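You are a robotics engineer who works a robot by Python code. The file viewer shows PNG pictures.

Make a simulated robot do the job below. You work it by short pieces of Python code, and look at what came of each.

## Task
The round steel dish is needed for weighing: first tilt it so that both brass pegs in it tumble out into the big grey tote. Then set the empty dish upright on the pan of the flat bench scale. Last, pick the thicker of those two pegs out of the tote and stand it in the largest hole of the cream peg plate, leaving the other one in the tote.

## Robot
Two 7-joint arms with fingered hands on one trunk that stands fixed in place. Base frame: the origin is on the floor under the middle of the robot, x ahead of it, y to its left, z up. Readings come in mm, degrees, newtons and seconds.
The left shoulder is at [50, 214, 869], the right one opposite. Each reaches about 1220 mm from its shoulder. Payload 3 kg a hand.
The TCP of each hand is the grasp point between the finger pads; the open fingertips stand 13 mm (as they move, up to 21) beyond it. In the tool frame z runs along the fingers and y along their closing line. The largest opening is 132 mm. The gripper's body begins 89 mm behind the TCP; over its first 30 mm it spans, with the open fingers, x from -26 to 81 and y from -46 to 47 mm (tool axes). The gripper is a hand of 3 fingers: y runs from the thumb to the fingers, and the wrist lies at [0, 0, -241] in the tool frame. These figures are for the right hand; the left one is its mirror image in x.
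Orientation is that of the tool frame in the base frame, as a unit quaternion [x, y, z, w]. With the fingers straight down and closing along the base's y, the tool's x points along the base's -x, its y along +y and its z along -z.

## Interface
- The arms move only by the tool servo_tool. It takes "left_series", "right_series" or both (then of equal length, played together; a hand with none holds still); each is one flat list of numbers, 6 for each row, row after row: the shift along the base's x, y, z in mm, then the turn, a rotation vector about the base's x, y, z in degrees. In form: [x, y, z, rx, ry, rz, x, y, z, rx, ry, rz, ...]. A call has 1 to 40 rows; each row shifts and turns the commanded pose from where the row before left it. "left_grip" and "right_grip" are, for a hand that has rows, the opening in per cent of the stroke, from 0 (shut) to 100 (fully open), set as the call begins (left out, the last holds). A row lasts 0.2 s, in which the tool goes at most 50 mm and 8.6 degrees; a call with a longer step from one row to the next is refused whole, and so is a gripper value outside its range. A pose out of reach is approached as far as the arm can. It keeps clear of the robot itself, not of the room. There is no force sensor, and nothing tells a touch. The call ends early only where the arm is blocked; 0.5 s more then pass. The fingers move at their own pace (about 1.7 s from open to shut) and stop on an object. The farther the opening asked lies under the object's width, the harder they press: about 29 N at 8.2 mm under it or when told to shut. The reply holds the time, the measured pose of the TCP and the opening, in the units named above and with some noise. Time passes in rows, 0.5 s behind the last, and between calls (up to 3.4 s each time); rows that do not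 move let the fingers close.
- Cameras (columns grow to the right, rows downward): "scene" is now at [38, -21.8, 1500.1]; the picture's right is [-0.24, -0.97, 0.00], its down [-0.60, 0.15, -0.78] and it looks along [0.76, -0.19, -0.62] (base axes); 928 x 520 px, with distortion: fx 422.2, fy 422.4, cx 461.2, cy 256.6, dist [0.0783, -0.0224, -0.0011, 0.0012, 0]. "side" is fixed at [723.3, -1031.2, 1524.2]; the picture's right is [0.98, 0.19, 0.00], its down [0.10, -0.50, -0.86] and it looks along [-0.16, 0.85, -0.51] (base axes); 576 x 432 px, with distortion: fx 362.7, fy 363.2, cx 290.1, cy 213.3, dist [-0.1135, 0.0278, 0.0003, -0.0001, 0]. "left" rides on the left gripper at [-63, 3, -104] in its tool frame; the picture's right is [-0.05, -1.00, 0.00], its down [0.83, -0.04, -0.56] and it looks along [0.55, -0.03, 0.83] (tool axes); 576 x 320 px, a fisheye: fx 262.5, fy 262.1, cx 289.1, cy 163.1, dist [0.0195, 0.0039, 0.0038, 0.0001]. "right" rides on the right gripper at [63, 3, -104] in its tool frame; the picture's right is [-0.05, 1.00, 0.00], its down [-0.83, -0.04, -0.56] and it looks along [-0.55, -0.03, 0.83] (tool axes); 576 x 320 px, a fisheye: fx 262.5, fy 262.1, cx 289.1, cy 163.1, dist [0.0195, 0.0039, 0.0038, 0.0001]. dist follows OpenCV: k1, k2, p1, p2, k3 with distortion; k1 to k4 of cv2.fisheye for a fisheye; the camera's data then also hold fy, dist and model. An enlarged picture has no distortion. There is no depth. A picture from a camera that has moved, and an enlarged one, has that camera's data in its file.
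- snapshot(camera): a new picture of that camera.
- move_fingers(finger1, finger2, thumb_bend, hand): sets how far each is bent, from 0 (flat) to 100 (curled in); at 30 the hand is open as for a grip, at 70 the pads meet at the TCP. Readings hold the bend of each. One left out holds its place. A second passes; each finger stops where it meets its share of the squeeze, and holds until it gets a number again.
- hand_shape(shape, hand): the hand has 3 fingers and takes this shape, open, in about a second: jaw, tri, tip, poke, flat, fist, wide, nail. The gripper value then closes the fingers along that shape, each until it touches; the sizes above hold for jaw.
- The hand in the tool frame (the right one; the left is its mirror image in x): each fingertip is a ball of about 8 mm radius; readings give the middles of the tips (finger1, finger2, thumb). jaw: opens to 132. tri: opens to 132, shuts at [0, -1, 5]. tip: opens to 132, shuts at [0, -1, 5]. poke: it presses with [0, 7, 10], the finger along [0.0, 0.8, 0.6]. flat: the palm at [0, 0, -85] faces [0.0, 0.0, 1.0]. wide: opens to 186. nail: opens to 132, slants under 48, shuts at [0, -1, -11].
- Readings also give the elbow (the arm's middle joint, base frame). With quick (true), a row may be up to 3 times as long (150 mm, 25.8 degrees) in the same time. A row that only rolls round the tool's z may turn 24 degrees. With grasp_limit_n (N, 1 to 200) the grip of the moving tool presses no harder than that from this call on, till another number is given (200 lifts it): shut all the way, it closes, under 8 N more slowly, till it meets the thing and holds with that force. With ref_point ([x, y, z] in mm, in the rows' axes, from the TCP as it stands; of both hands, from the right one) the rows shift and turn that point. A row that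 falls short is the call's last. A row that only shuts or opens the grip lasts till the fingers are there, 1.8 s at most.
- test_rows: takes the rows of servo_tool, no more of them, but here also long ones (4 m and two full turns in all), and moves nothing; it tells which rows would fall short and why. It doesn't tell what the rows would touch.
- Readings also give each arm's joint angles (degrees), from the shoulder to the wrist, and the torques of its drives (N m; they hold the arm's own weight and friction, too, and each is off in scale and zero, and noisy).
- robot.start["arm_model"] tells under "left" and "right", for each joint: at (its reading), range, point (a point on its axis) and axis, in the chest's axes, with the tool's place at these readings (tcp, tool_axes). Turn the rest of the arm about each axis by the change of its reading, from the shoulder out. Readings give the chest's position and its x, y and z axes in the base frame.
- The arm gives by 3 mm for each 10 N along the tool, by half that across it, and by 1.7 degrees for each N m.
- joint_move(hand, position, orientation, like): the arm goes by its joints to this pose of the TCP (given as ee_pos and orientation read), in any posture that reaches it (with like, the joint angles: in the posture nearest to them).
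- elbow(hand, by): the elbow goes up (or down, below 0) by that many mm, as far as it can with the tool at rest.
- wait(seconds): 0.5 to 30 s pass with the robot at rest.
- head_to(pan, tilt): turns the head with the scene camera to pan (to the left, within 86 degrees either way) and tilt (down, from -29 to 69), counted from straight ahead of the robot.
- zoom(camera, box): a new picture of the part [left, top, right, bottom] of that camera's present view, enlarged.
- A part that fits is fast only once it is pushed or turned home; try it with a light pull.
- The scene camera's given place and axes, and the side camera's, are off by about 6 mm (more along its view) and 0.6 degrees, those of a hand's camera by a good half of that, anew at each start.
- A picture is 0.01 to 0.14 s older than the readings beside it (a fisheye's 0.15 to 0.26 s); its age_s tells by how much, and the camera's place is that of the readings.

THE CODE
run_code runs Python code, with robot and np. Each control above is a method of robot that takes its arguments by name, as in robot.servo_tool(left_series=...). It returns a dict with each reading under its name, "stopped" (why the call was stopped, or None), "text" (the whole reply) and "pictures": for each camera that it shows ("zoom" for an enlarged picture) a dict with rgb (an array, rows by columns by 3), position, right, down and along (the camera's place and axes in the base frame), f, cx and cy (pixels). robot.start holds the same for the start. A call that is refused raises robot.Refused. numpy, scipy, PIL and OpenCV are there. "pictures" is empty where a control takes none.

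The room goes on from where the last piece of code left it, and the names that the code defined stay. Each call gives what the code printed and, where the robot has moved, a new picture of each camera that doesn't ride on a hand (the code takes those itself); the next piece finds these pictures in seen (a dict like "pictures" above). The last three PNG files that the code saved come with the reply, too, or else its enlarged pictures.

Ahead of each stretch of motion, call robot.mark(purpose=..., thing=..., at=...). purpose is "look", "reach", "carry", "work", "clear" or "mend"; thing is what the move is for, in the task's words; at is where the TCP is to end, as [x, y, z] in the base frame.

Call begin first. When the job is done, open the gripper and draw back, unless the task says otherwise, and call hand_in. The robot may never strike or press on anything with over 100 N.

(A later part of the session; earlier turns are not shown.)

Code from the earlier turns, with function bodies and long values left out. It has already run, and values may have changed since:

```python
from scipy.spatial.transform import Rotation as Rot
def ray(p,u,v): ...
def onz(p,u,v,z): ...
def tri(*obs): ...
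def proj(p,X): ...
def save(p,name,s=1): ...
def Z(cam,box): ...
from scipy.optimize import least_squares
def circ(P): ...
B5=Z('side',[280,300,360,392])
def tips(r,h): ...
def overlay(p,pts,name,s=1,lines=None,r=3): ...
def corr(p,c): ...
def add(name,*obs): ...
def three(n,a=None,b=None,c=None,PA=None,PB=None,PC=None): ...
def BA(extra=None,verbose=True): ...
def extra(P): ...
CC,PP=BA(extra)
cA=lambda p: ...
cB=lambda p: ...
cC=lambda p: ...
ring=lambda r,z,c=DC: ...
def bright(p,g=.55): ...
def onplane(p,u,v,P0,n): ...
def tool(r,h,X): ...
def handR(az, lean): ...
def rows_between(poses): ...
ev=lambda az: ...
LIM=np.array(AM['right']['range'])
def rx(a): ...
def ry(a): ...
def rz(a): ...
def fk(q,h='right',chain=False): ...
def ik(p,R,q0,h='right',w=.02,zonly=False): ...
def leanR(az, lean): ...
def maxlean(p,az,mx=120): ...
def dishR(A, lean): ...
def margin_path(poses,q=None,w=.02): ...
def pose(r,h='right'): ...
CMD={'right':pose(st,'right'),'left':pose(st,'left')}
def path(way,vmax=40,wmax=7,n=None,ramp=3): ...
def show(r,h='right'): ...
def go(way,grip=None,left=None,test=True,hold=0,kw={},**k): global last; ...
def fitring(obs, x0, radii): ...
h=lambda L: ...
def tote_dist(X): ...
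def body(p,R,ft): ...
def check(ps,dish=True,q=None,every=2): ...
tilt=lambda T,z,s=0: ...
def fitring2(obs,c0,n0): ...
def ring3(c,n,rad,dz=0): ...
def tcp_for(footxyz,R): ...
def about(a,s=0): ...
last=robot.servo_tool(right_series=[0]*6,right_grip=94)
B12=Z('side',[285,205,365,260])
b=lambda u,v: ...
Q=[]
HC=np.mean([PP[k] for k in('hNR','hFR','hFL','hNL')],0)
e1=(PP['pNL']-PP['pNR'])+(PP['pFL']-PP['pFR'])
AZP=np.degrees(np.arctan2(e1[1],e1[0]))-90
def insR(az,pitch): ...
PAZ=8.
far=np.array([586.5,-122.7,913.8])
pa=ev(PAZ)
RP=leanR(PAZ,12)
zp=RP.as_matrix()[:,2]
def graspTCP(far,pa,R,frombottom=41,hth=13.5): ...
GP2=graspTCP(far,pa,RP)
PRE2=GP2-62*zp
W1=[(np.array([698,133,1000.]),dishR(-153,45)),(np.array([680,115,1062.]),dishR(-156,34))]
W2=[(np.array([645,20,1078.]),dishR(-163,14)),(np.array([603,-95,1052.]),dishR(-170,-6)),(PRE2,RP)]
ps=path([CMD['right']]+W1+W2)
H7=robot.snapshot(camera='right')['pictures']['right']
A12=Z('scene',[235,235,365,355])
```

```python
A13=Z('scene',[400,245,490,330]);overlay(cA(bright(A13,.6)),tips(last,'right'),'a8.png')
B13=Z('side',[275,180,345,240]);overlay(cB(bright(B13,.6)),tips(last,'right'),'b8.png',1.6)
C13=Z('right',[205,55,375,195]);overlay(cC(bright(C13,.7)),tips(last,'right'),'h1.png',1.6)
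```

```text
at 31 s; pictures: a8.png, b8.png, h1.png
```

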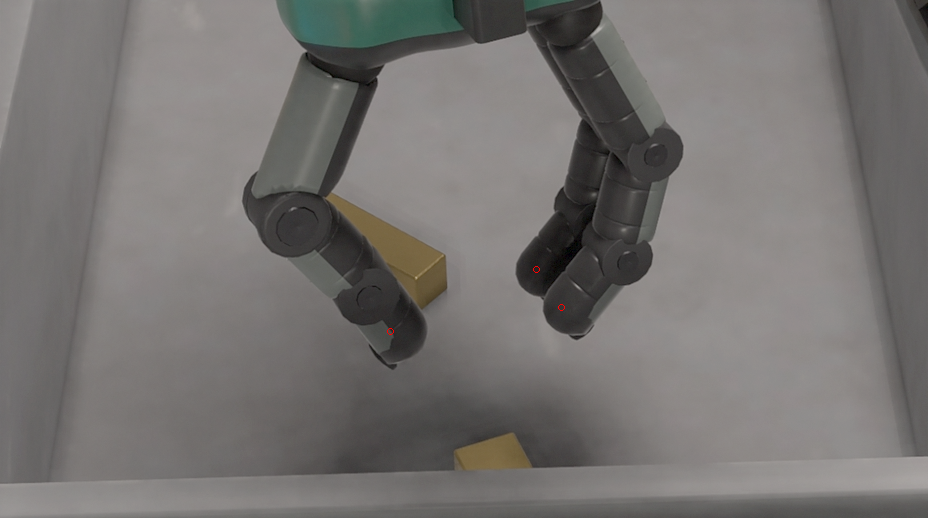

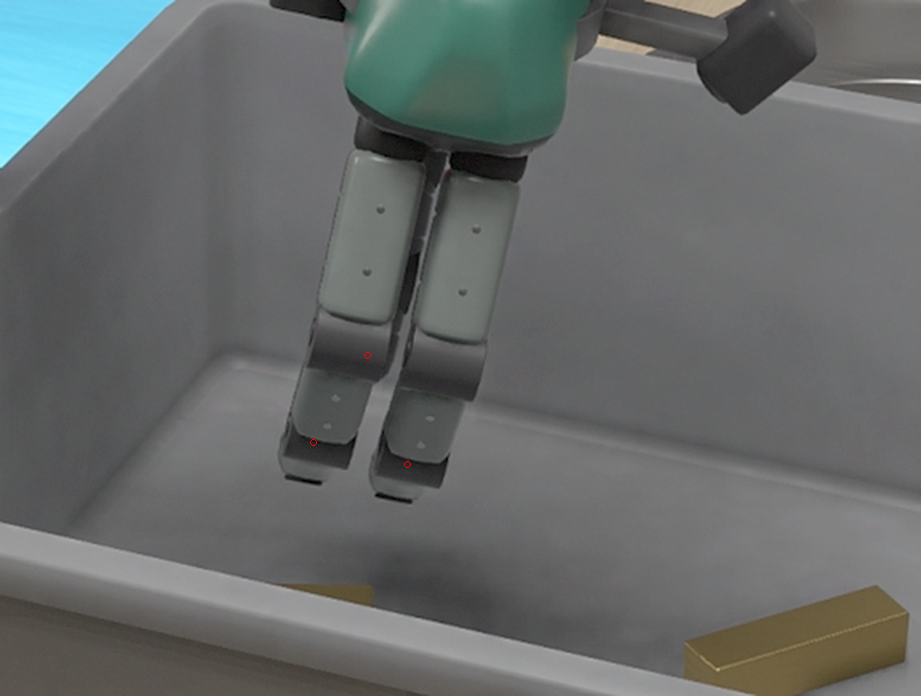

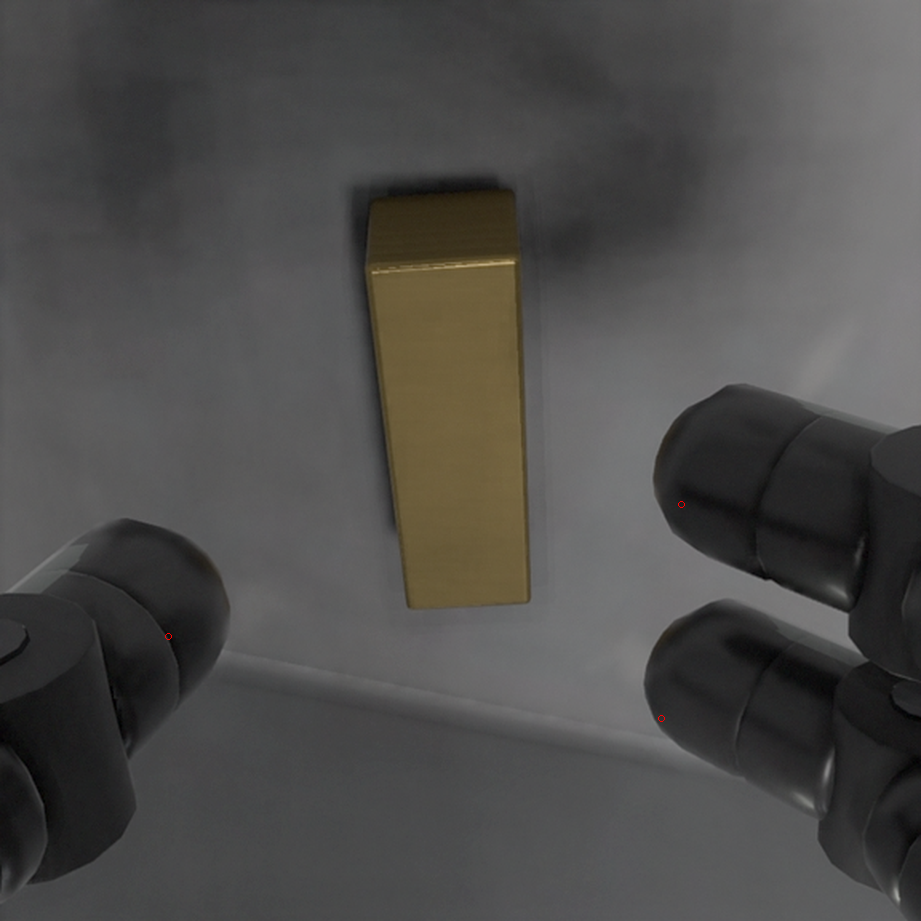

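```python
p_,R_=pose(last)
print('cam in tool',R_.inv().apply(C13['position']-p_), np.round(R_.inv().apply(C13['along']),4).tolist(),np.round(R_.inv().apply(C13['right']),4).tolist())
for n_,a_,c_ in [('f1',(540,270),b(738,470)),('f2',(568,311),b(718,678)),('th',(400,336),b(138,608))]:
    X,e=tri((cA(A13),*a_),(cC(C13),*c_));print(n_,tool(last,'right',X),e)
pc=[b(367,268),b(521,259),b(531,603),b(407,610)]
Qs=[onz(cC(C13),*q,923.3) for q in pc];print(Qs,[np.linalg.norm(Qs[i]-Qs[i-1]).round(1) for i in range(4)])
d=(Qs[0]+Qs[1])-(Qs[2]+Qs[3]);print('az',np.degrees(np.arctan2(d[1],d[0])),'far',(Qs[0]+Qs[1])/2)
print(tri((cA(A13),454,449),(cC(C13),*pc[0]),(cB(B13),*b(373,587))),tri((cA(A13),514,432),(cC(C13),*pc[1])))
print('floor',onz(cC(C13),*b(372,198),904.3),onz(cC(C13),*b(514,190),904.3))
```

```text
cam in tool [  63.6    5.1 -102.4] [-0.5545, -0.0334, 0.8315] [-0.0549, 0.9985, 0.0034]
f1 [14.6 25.8  5.9] [1.7, 1.7]
f2 [-9.1 25.4  7. ] [1.7, 1.7]
th [  1.9 -27.8   5.7] [3.0, 3.0]
[array([ 588.2, -112.4,  923.3]), array([ 590.9, -131.6,  923.3]), array([ 532.7, -140.2,  923.3]), array([ 529.8, -120.7,  923.3])] [np.float64(59.0), np.float64(19.5), np.float64(58.8), np.float64(19.7)]
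az 8.23050973498072 far [ 589.6 -122.   923.3]
(array([ 586.1, -112.8,  922.5]), [0.6, 1.5, 1.4]) (array([ 589.8, -132.5,  921.3]), [0.6, 0.6])
floor [ 588.4 -112.4  904.3] [ 591.  -131.6  904.3]
at 31 s; pictures: none, as the robot has not moved
```

```python
RP=leanR(8.2,10.5)
GP2=np.array([568.2,-125.6,921.3])
robot.mark(purpose='reach',thing='thicker brass peg',at=[float(x) for x in GP2])
go([(GP2+[5,.7,28],RP),(GP2,RP)],grip=17,vmax=16,ramp=3)
print(last['right_joint torques'])
C14=Z('right',[205,55,375,225]);overlay(cC(bright(C14,.7)),None,'h0.png',1.4)
last=robot.servo_tool(right_series=[0]*6,right_grip=0);show(last)
print(last['right_joint torques'])
C15=Z('right',[205,55,375,225]);overlay(cC(bright(C15,.7)),None,'h1.png',1.4)
A13=Z('scene',[405,265,495,335]);overlay(cA(bright(A13,.6)),tips(last,'right'),'a8.png')
```

```text
rows 7
t 32.8 stopped None right [ 567.4 -125.4  921. ] err [-0.8  0.2 -0.3] [-0.2 -0.2 -0.1] w 31.2 q [-5.7, 10.9, -3.7, 20.5, 6.4, 25.2, 88.9] bend [60.0, 60.0, 61.0] tips [[11.7, 24.5, 4.6], [-11.7, 24.8, 4.4], [0.3, -24.8, 3.9]]
[0.26, -17.98, 0.91, -3.0, -0.05, 0.18, 0.0]
t 34.1 stopped None right [ 567.3 -125.5  920.8] err [-0.9  0.1 -0.5] [-0.2 -0.2 -0.1] w 16.1 q [-5.7, 10.9, -3.7, 20.5, 6.4, 25.2, 88.9] bend [65.0, 66.0, 65.0] tips [[12.6, 16.1, 4.8], [-12.1, 15.2, 4.7], [0.4, -14.5, 3.5]]
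[-0.13, -19.18, 1.17, -4.52, -0.05, 0.24, 0.02]
at 34 s; pictures: scene, side, h0.png, h1.png, a8.png
```

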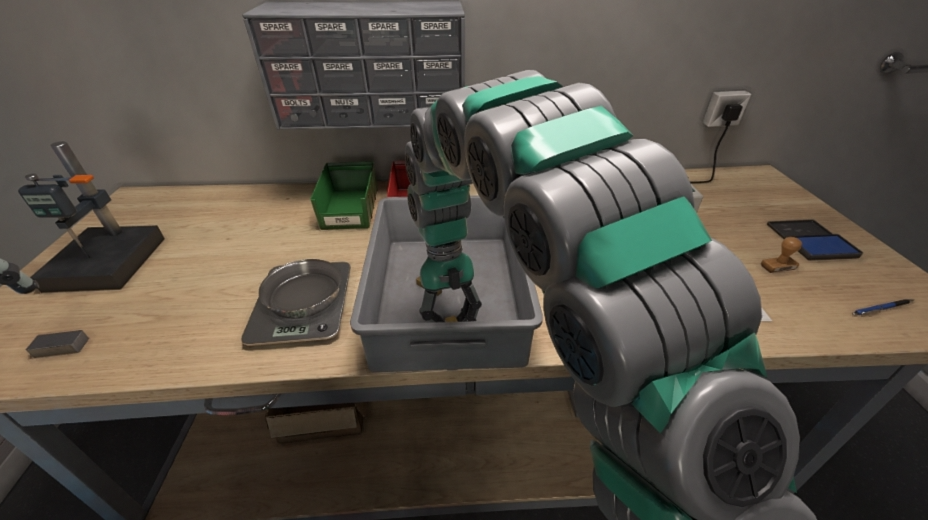

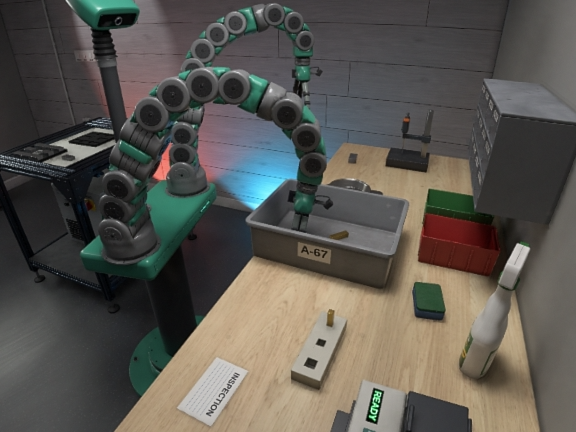

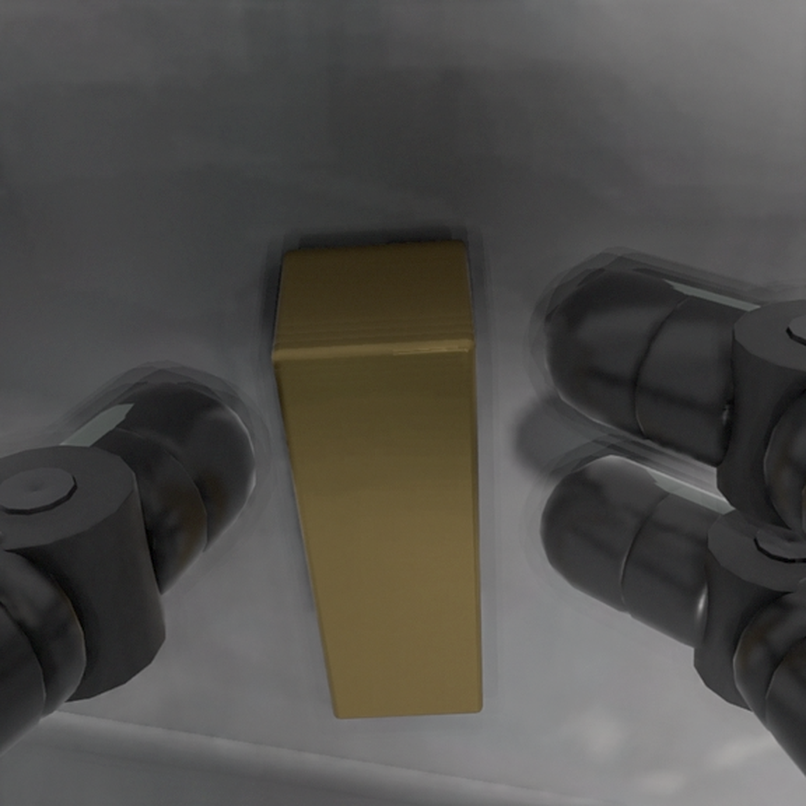

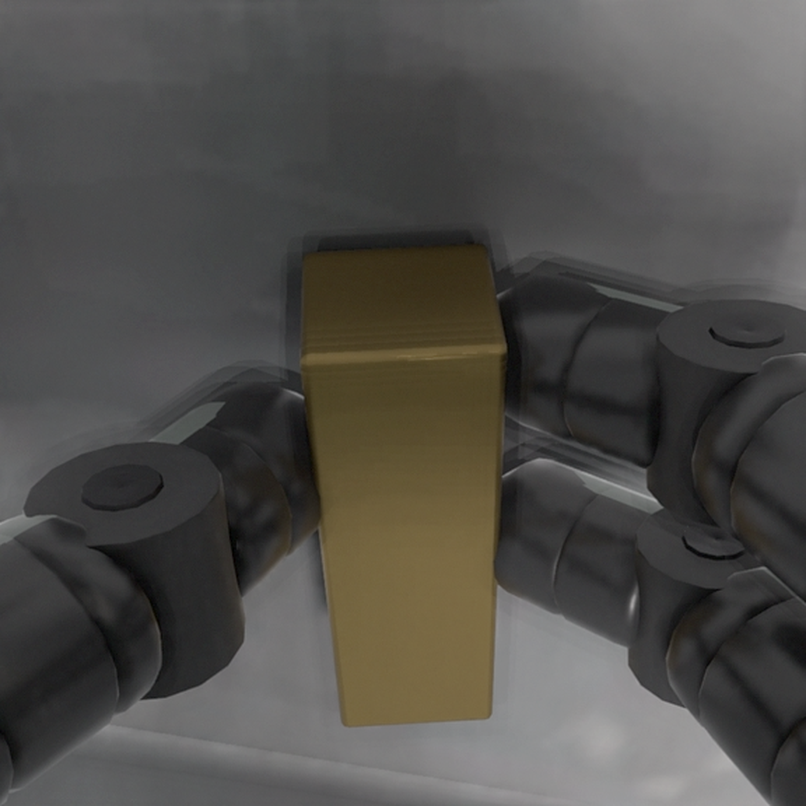

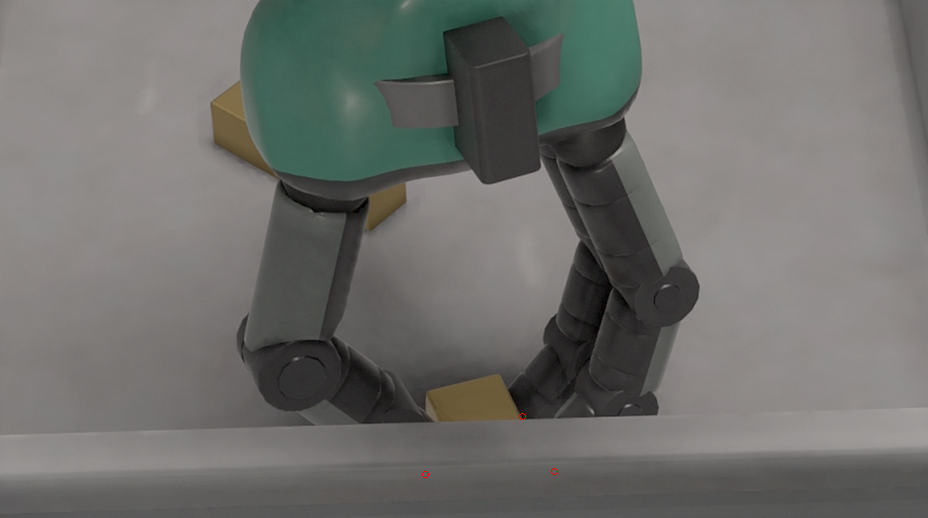

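```python
p_,R_=pose(last)
s14=lambda u,v:(u/1.4-.14,v/1.4-.14)
pc=[s14(302,355),s14(507,346),s14(492,718),s14(342,727)]
Qs=[onz(cC(C15),*q,923.3) for q in pc];print(Qs,[np.linalg.norm(Qs[i]-Qs[i-1]).round(1) for i in range(4)])
d=(Qs[0]+Qs[1])-(Qs[2]+Qs[3]);print('az',np.degrees(np.arctan2(d[1],d[0])))
print('cam in tool',R_.inv().apply(C15['position']-p_))
botT=R_.inv().apply((Qs[2]+Qs[3])/2-[0,0,9.5]-p_);axT=R_.inv().apply(d/np.linalg.norm(d));print(botT,np.round(axT,3).tolist())
RI=insR(AZP,10.5);print(np.round(RI.apply(axT),3).tolist())
PREI=HC+[0,0,22]-RI.apply(botT);print(PREI)
W=[(GP2+[6,0,60],leanR(7,8)),(np.array([592,-150,1050.]),leanR(4,-4)),(np.array([625,-300,1092.]),leanR(-3,-32)),(np.array([662,-490,1075.]),leanR(-11,-66)),(PREI+[-1,6,35],leanR(AZP,-78)),(PREI,RI)]
ps=path([CMD['right']]+W,vmax=38,wmax=7,ramp=4)
DISH_T=np.array([botT+axT*k+[0,y,z] for k in (0,30,60) for y in(-10,10) for z in(-10,10)])
check(ps);print(robot.test_rows(right_series=rows_between(ps))['text'])
```

```text
[array([ 588.2, -114.1,  923.3]), array([ 590.8, -133.6,  923.3]), array([ 531.4, -140.6,  923.3]), array([ 528. , -120.9,  923.3])] [np.float64(60.6), np.float64(19.7), np.float64(59.8), np.float64(20.0)]
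az 6.556959303402017
cam in tool [  65.5    3.9 -104.2]
[-36.1  -0.1  13.7] [0.983, 0.027, -0.18]
[-0.004, -0.026, 1.0]
[ 671.3 -582.1  990. ]
 0 [ 568.2 -125.6  921.3] hand-tote 52 arm-tote 126 lowest 902 dish-tote 37 dish low 904 [-5.7 10.9 -3.6 20.6  6.5 25.2 88.6] 0.0
 2 [ 570.2 -125.6  949.5] hand-tote 57 arm-tote 147 lowest 931 dish-tote 40 dish low 932 [-5.5 10.2 -3.5 20.1  6.4 26.1 89.2] 0.0
 4 [ 580.7 -131.3 1013.9] hand-tote 76 arm-tote 199 lowest 997 dish-tote 56 dish low 992 [-4.7  8.2 -3.4 19.5  6.2 26.7 90.4] 0.0
 6 [ 599.  -170.1 1063.3] hand-tote 68 arm-tote 233 lowest 1045 dish-tote 73 dish low 1034 [-1.5  5.3 -2.9 21.3  5.5 23.1 89.4] 0.0
 8 [ 613.6 -239.8 1085.5] hand-tote 46 arm-tote 230 lowest 1065 dish-tote 32 dish low 1050 [ 4.3  2.9 -1.2 24.2  4.  17.5 85.2] 0.0
10 [ 627.8 -313.4 1091.9] hand-tote 60 arm-tote 216 lowest 1069 dish-tote 41 dish low 1052 [11.   1.5  1.8 27.1  2.4 11.  79.6] 0.0
12 [ 643.7 -387.  1088.2] hand-tote 97 arm-tote 199 lowest 1064 dish-tote 96 dish low 1045 [18.   1.4  6.4 29.8 -1.1  3.5 72.9] 0.0
14 [ 657.8 -460.5 1079.8] hand-tote 141 arm-tote 192 lowest 1055 dish-tote 161 dish low 1037 [ 25.5   2.7  13.8  31.7 -10.3  -3.7  66.4] 0.0
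16 [ 666.2 -532.  1061.3] hand-tote 190 arm-tote 207 lowest 1036 dish-tote 228 dish low 1019 [ 31.9   5.4  21.4  32.2 -26.3  -8.5  63.6] 0.0
18 [ 670.6 -578.3 1017.9] hand-tote 219 arm-tote 219 lowest 989 dish-tote 272 dish low 978 [ 35.3   9.   26.2  32.2 -41.8 -12.5  63.9] 0.0
20 [ 671.3 -582.1  990. ] hand-tote 219 arm-tote 219 lowest 959 dish-tote 276 dish low 950 [ 35.9  10.5  27.   32.3 -45.8 -13.9  63.5] 0.0
every row is in reach
right fingertips at the last pose, as now bent (base frame): [[675.0, -599.0, 1002.0], [671.0, -598.0, 978.0], [679.0, -568.0, 990.0]]
at 34 s; pictures: scene, side
```

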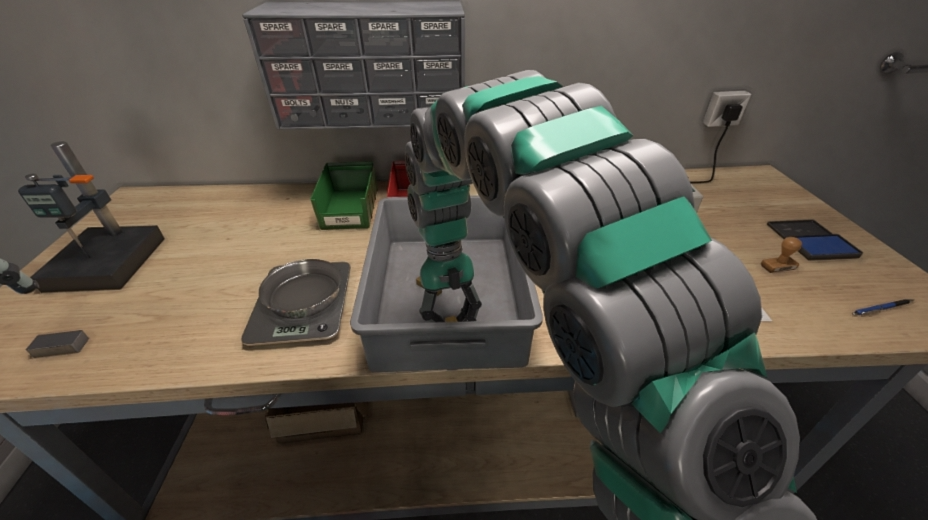

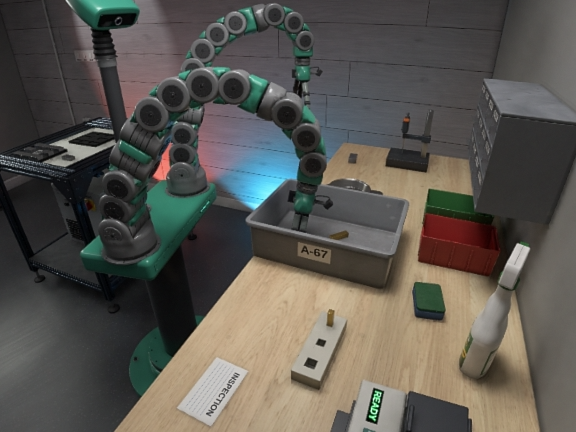

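```python
robot.mark(purpose='carry',thing='thicker brass peg',at=[671.,-582.,950.])
go(W,vmax=38,wmax=7,ramp=4)
C16=Z('right',[205,95,375,265]);save(bright(C16,.7),'h1.png',1.6)
B16=Z('side',[275,305,360,392]);save(bright(B16,.7),'b8.png',2)
A16=Z('scene',[595,205,690,280]);save(bright(A16,.7),'a8.png')
```

```text
rows 20
t 38.6 stopped None right [ 670.6 -583.1  991.4] err [-0.7 -1.   1.4] [ 0.1 -0.  -0.2] w 16.0 q [35.5, 10.3, 27.7, 32.3, -45.1, -13.6, 62.1] bend [65.0, 66.0, 65.0] tips [[12.6, 16.1, 4.8], [-12.1, 15.2, 4.7], [0.4, -14.5, 3.5]]
at 39 s; pictures: scene, side, h1.png, b8.png, a8.png
```

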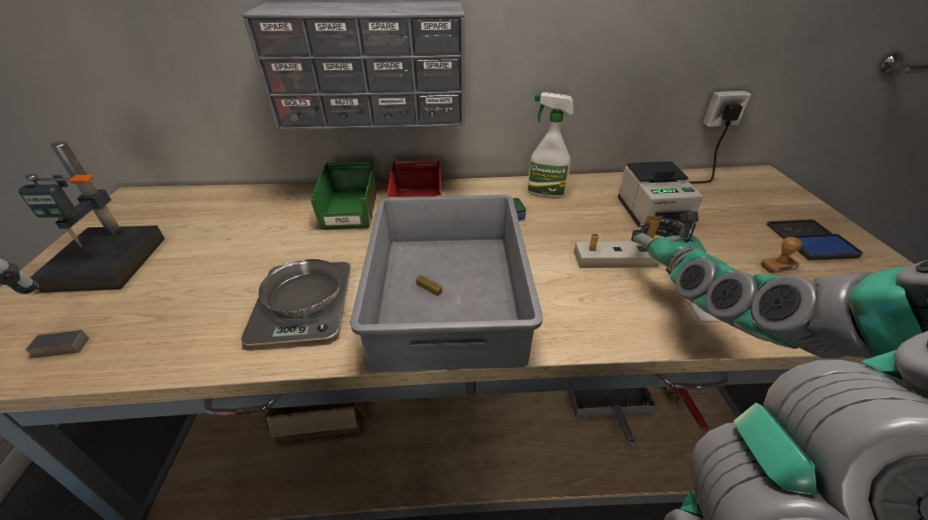

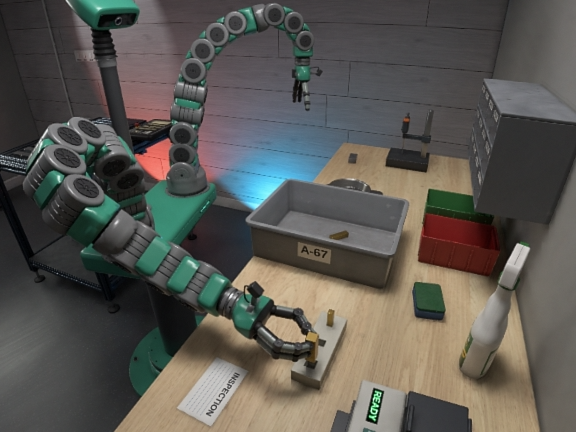

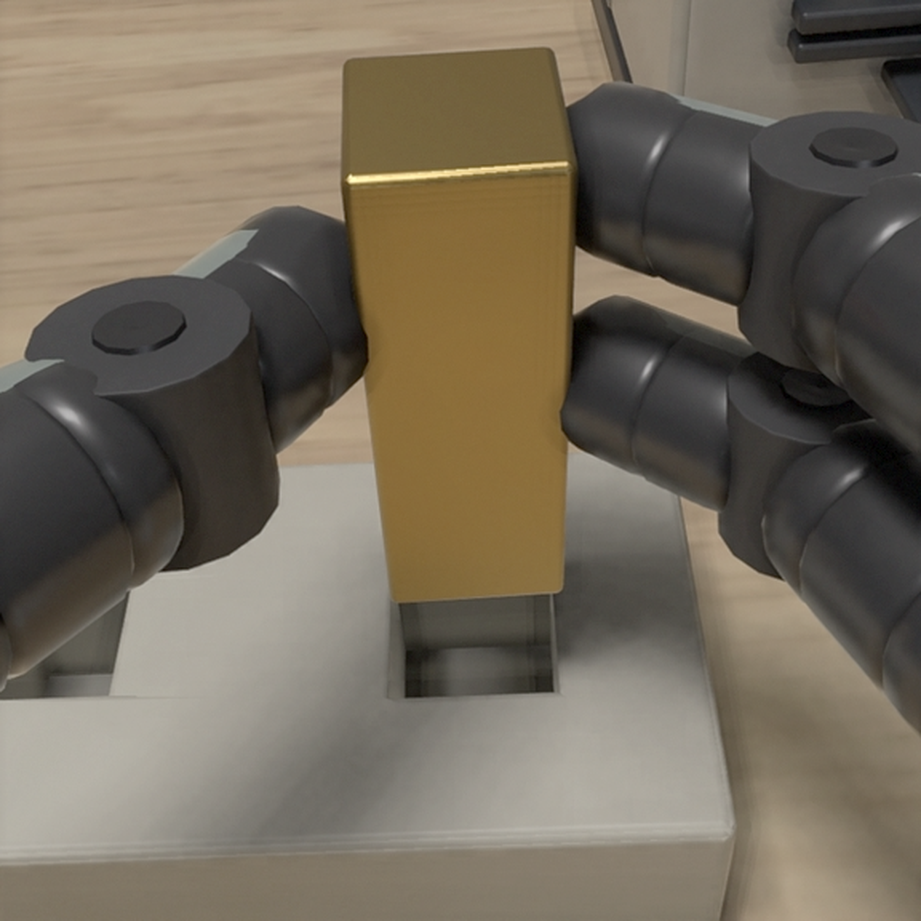

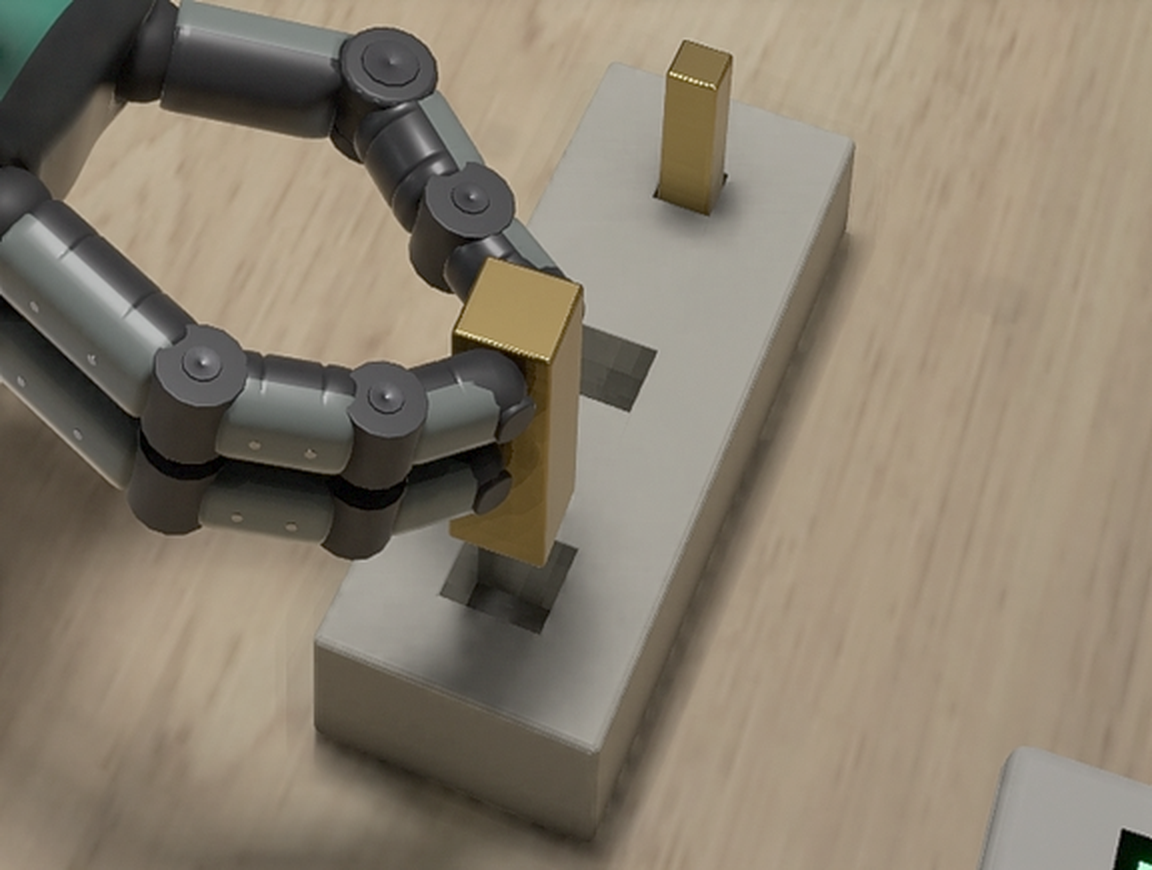

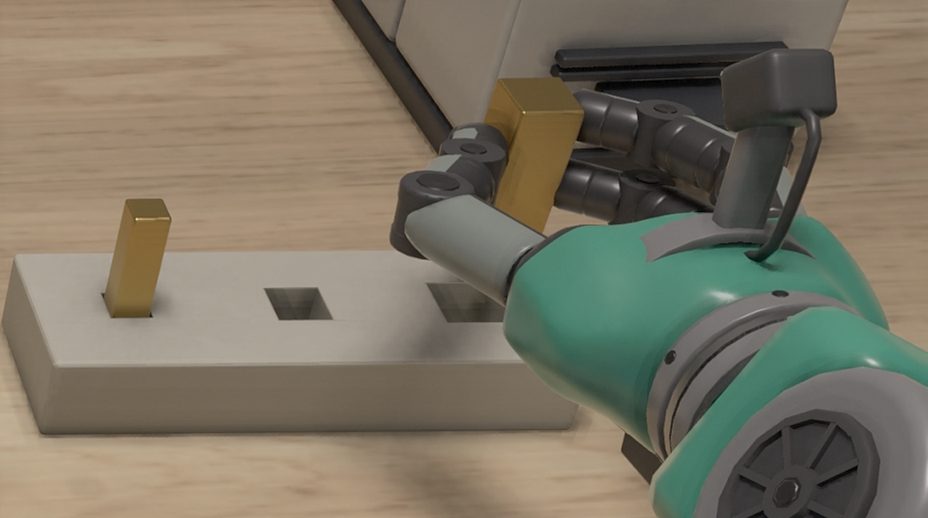

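```python
s2=lambda u,v:(u/2-.25,v/2-.25)
def fitpeg(pegobs,plateobs,HP,x0):
    RPl=Rot.from_euler('z',AZP,degrees=True)
    def corners(x):
        R=RPl*Rot.from_rotvec(np.radians(x[3:6]));w=x[12]/2;L=x[13]
        return {t+a+c:x[:3]+R.apply([{'N':-w,'F':w}[a],{'L':w,'R':-w}[c],{'b':0,'t':L}[t]]) for t in 'bt' for a in 'NF' for c in 'LR'}
    def cams(x):
        d={'H':corr(cC(HP['H']),x[6:12])}
        if 'B' in HP:d['B']=corr(cB(HP['B']),np.r_[x[14:16],0,0,0,0])
        if 'A' in HP:d['A']=corr(cA(HP['A']),np.r_[x[16:18],0,0,0,0])
        return d
    def f(x):
        C=corners(x);K=cams(x);r=[]
        for k,n,uv in pegobs: r+=list((proj(K[k],C[n])[0]-uv)/1.5)
        for k,n,uv in plateobs: r+=list((proj(K[k],PP[n])[0]-uv)/1.2)
        r+=list(x[6:12]/[2.5,2.5,2.5,.4,.4,.4])+[(x[12]-19)/.3,(x[13]-59.5)/.5]+list(x[14:18]/.7)
        return np.array(r)
    s=least_squares(f,np.r_[x0,np.zeros(9),19,59.5,np.zeros(4)]);x=s.x
    print('bottom-hole (plate axes)',RPl.inv().apply(x[:3]-HC).round(2).tolist(),'rot',x[3:6].round(2).tolist(),'cam',x[6:12].round(2).tolist(),'size',x[12:14],x[14:],'rms',np.std(s.fun).round(2))
    return x,corners(x),cams(x)
pegobs=[('H','tFL',b(343,58)),('H','tFR',b(553,45)),('H','tNR',b(577,165)),('H','tNL',b(343,179)),('H','bNL',b(392,604)),('H','bNR',b(564,593)),
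 ('B','tNL',s2(487,256)),('B','tFL',s2(584,285)),('B','tFR',s2(550,363)),('B','tNR',s2(452,333)),('B','bNR',s2(450,537)),('B','bFR',s2(545,569)),
 ('A','tFL',(498,78)),('A','tFR',(561,77)),('A','tNR',(586,111)),('A','tNL',(521,113))]
plateobs=[('H','hNL',b(402,698)),('H','hNR',b(559,694)),('H','mNR',b(110,697)),('H','pNR',b(735,830)),
 ('B','hNR',s2(439,595)),('B','hFR',s2(541,634)),('B','hFL',s2(578,550)),('B','pNR',s2(314,637)),('B','pFR',s2(599,750)),('B','mFR',s2(630,412)),('B','mFL',s2(658,350)),
 ('A','hFL',(426,283)),('A','hNL',(445,322)),('A','mFL',(263,288)),('A','mFR',(318,288)),('A','mNR',(333,319)),('A','mNL',(277,320))]
x,Cn,K=fitpeg(pegobs,plateobs,{'H':C16,'B':B16,'A':A16},HC+[0,0,22])
hole=[PP[k] for k in('hNR','hFR','hFL','hNL','hNR')]
LL=[[Cn[t+k] for k in('NL','NR','FR','FL','NL')] for t in 'bt']+[hole]
overlay(bright(K['H'],.7),None,'h1.png',1.6,LL);overlay(bright(K['B'],.7),None,'b8.png',2,LL)
```

```text
bottom-hole (plate axes) [0.09, -0.64, 18.96] rot [1.3, 0.04, 2.1] cam [2.24, 0.2, -0.2, 0.12, 0.22, 0.43] size [19.5 59.8] [ 0.2 -0.1  0.2  0. ] rms 0.93
at 39 s; pictures: h1.png, b8.png
```

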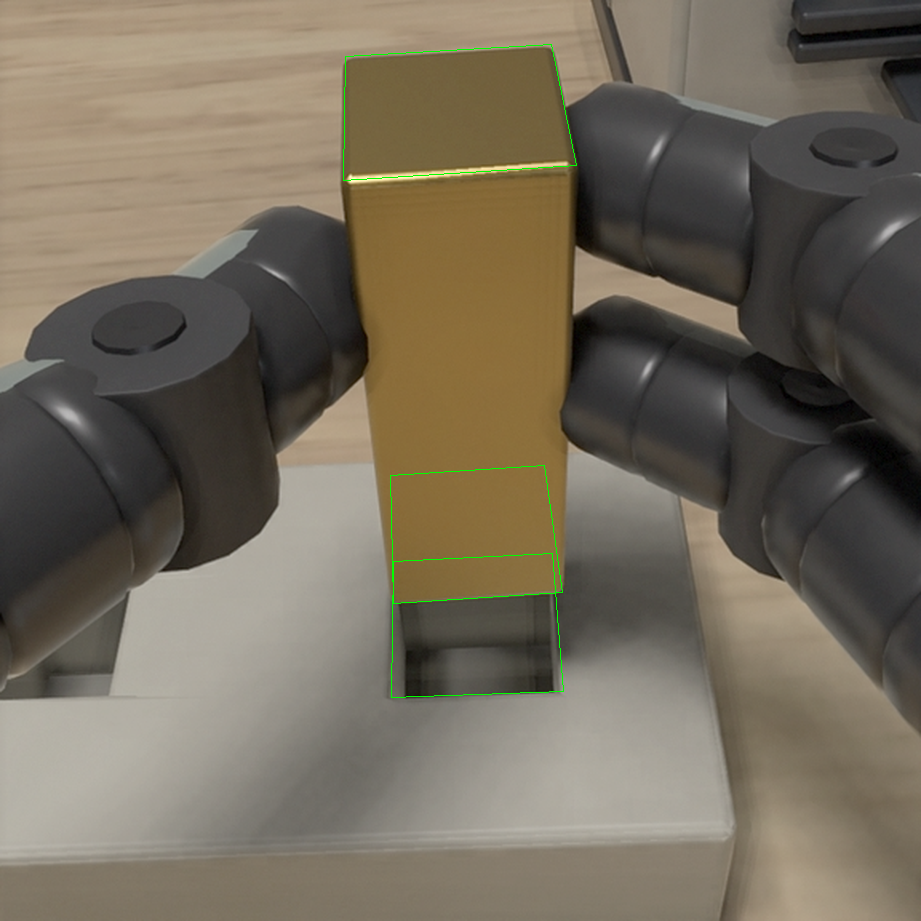

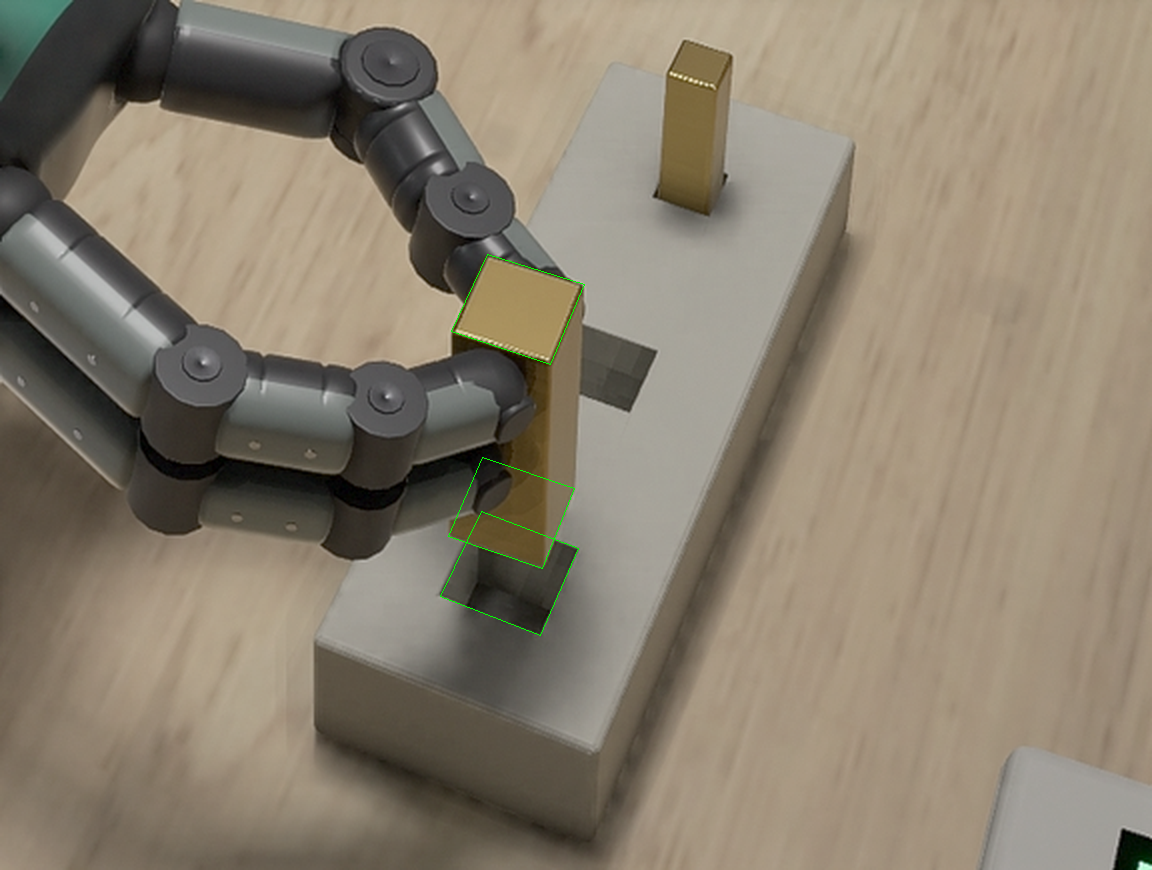

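```python
plateobs[0]=('H','hNL',b(389,698))
x,Cn,K=fitpeg(pegobs,plateobs,{'H':C16,'B':B16,'A':A16},HC+[0,0,22])
RPl=Rot.from_euler('z',AZP,degrees=True)
def correct(x,height):
    Q=RPl*Rot.from_rotvec(-np.radians(x[3:6]))*RPl.inv()
    p0,R0_=CMD['right'];return (HC+[0,0,height]+Q.apply(p0-x[:3]),Q*R0_)
T1=correct(x,3);print(T1[0]-CMD['right'][0])
go([T1],vmax=7,ramp=2)
C17=Z('right',[205,95,375,265]);save(bright(C17,.7),'h1.png',1.6)
B17=Z('side',[275,305,360,392]);save(bright(B17,.7),'b8.png',2)
A17=Z('scene',[595,205,690,280]);save(bright(A17,.7),'a8.png')
```

```text
bottom-hole (plate axes) [0.07, -0.9, 18.96] rot [1.16, 0.06, 2.1] cam [2.1, 0.13, 0.07, 0.08, 0.37, 0.36] size [19.4 59.7] [ 0.2 -0.   0.3  0.1] rms 0.6
[  0.4   2.  -16. ]
rows 4
t 39.7 stopped None right [ 671.9 -578.7  974.6] err [0.2 1.5 0.6] [0.3 0.1 0.1] w 16.0 q [35.5, 11.0, 26.1, 32.9, -41.1, -15.5, 59.6] bend [65.0, 66.0, 65.0] tips [[12.6, 16.1, 4.8], [-12.1, 15.2, 4.7], [0.4, -14.5, 3.5]]
at 40 s; pictures: scene, side, h1.png, b8.png, a8.png
```

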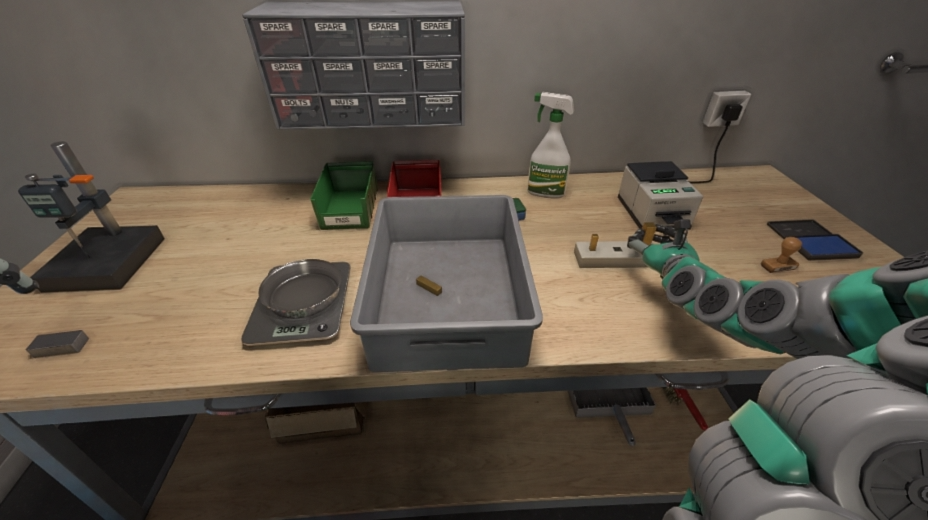

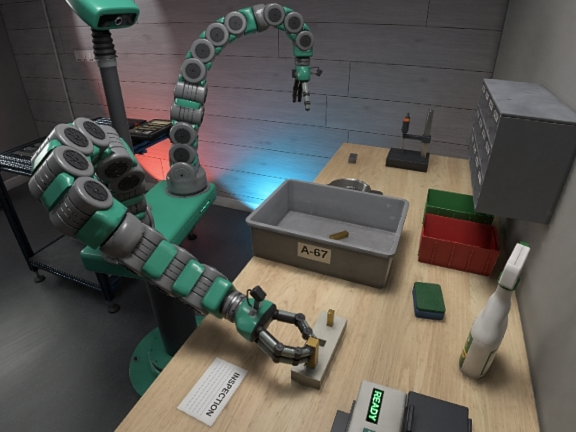

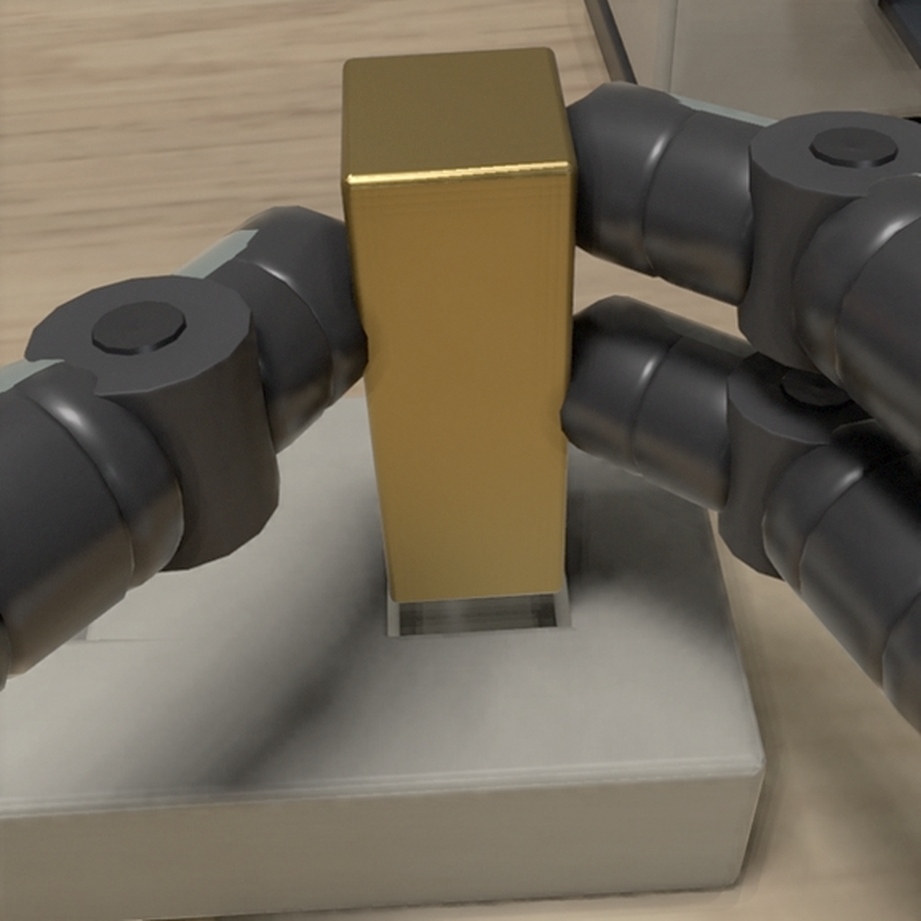

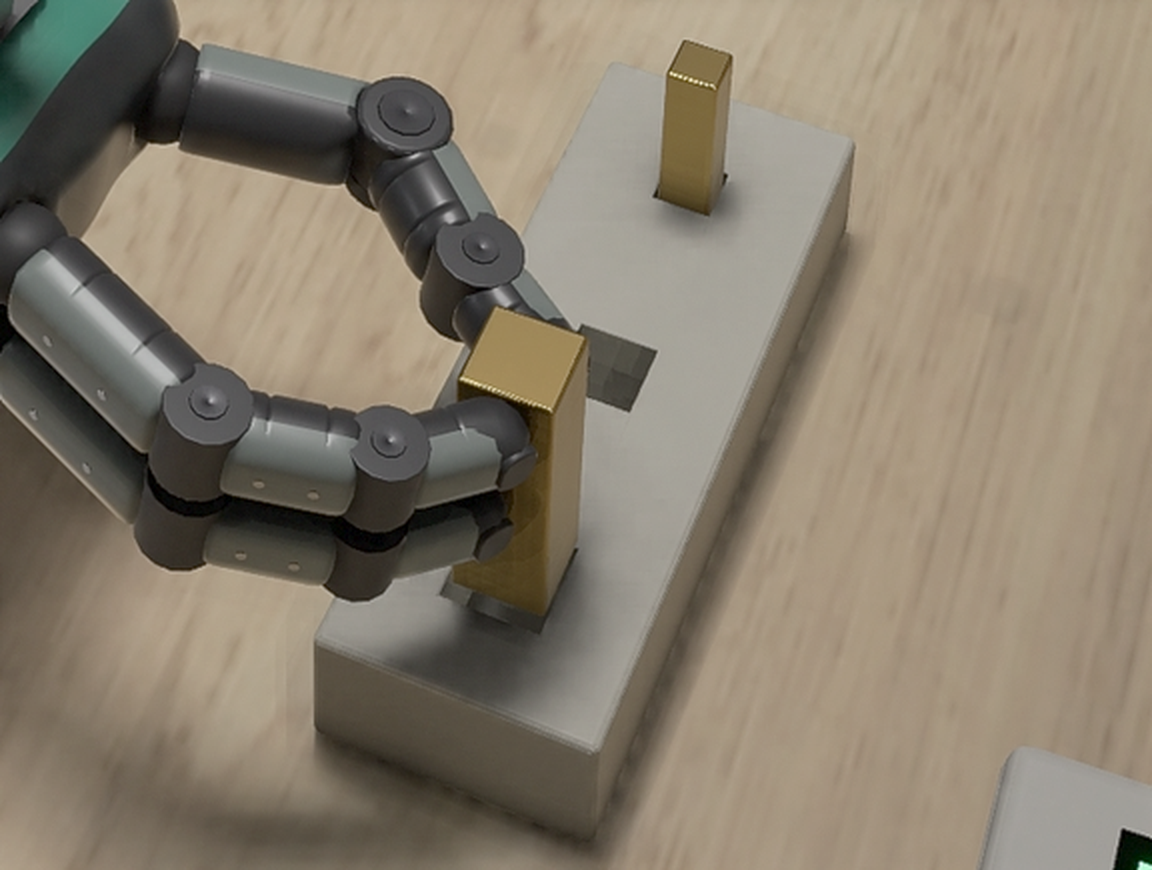

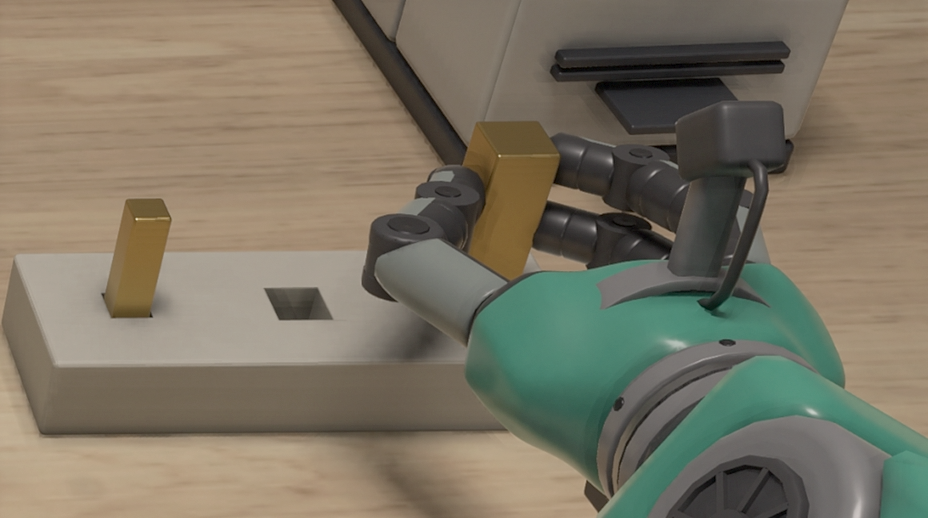

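```python
pegobs2=pegobs[:6]+[('B','tNL',s2(496,306)),('B','tFL',s2(588,337)),('B','tFR',s2(553,415)),('B','tNR',s2(457,379)),('B','bNR',s2(453,583)),('B','bFR',s2(545,618)),
 ('A','tFL',(476,121)),('A','tFR',(538,121)),('A','tNR',(560,155)),('A','tNL',(497,156))]
plateobs2=[('H','hNL',b(386,637)),('H','hNR',b(573,627)),('H','mNR',b(86,640)),('H','pNR',b(765,764)),('H','pbNR',b(738,886))]+[o for o in plateobs if o[0]=='B' or (o[0]=='A' and o[1][0]=='m')]
x,Cn,K=fitpeg(pegobs2,plateobs2,{'H':C17,'B':B17,'A':A17},HC+[0,0,3])
LL=[[Cn[t+k] for k in('NL','NR','FR','FL','NL')] for t in 'bt']+[hole]
overlay(bright(K['B'],.7),None,'b8.png',2,LL)
# hole depth from the side picture: floor corner under the near-left corner
for dz in (18,20,22,24): print(dz,proj(cB(B5),PP['hNL']-[0,0,dz]))
```

```text
bottom-hole (plate axes) [1.02, 0.19, 3.36] rot [-0.1, 0.02, 0.26] cam [1.44, 2.59, -0.44, 0.38, 0.49, 0.15] size [19.4 59.5] [ 0.3 -0.   0.4 -0.2] rms 0.63
18 [[230.8 291.9]]
20 [[230.7 294.9]]
22 [[230.6 297.9]]
24 [[230.5 300.9]]
at 40 s; pictures: b8.png
```

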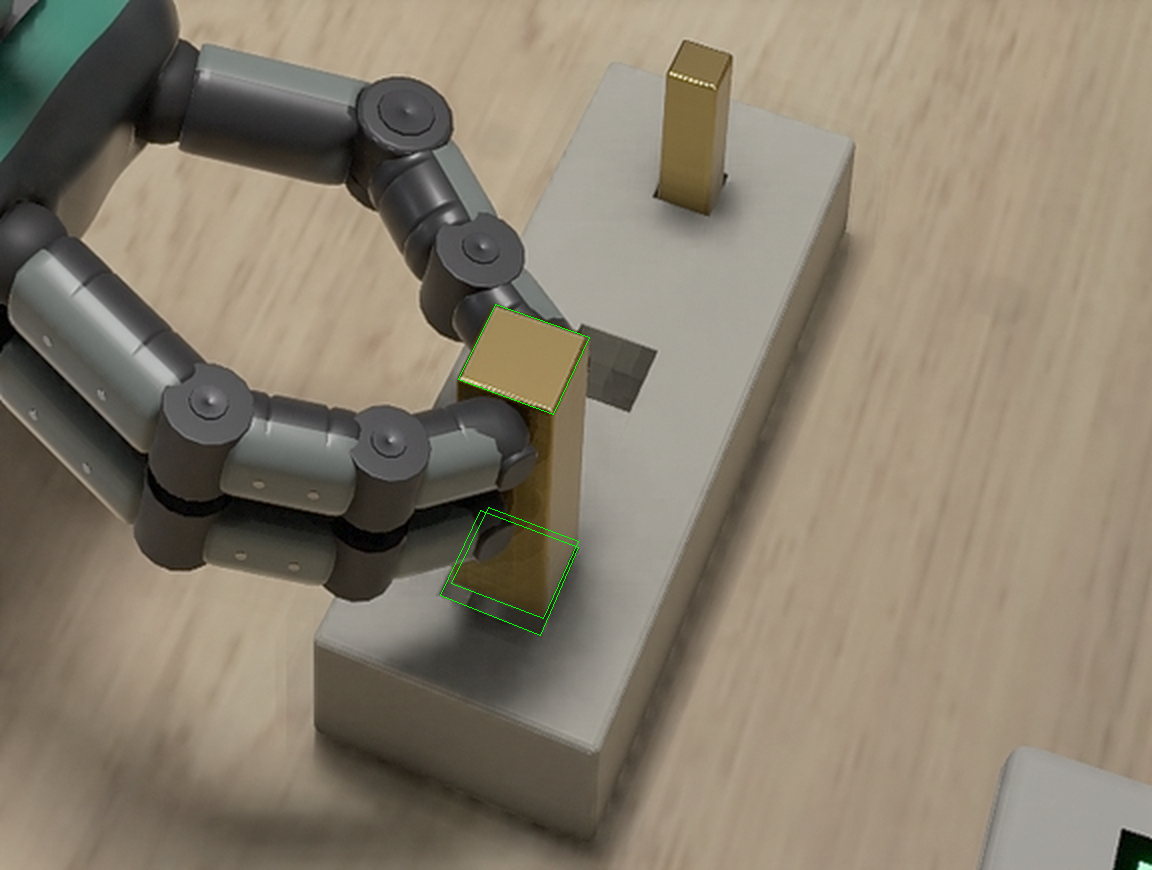

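```python
x[3:6]=0
T2=correct(x,2.0);T3=correct(x,-5)
robot.mark(purpose='carry',thing='thicker brass peg',at=[float(v) for v in correct(x,-18)[0]])
print(last['right_joint torques'])
go([T2,T3],vmax=2.5,ramp=1)
print(last['right_joint torques'])
C18=Z('right',[205,95,375,265]);save(bright(C18,.7),'h1.png',1.6)
B18=Z('side',[275,305,360,392]);save(bright(B18,.7),'b8.png',2)
```

```text
[-0.03, -19.5, -1.45, -1.95, -0.81, -2.46, 0.01]
rows 4
t 40.8 stopped None right [ 671.7 -579.5  966.2] err [1.1 0.6 0.6] [0.3 0.1 0.1] w 16.0 q [35.8, 11.3, 26.2, 33.0, -41.9, -15.9, 59.5] bend [66.0, 66.0, 65.0] tips [[11.8, 15.0, 5.8], [-12.0, 14.9, 5.3], [-0.4, -14.8, 4.0]]
[0.02, -19.33, -1.53, -1.55, -0.91, -2.52, 0.02]
at 41 s; pictures: scene, side, h1.png, b8.png
```

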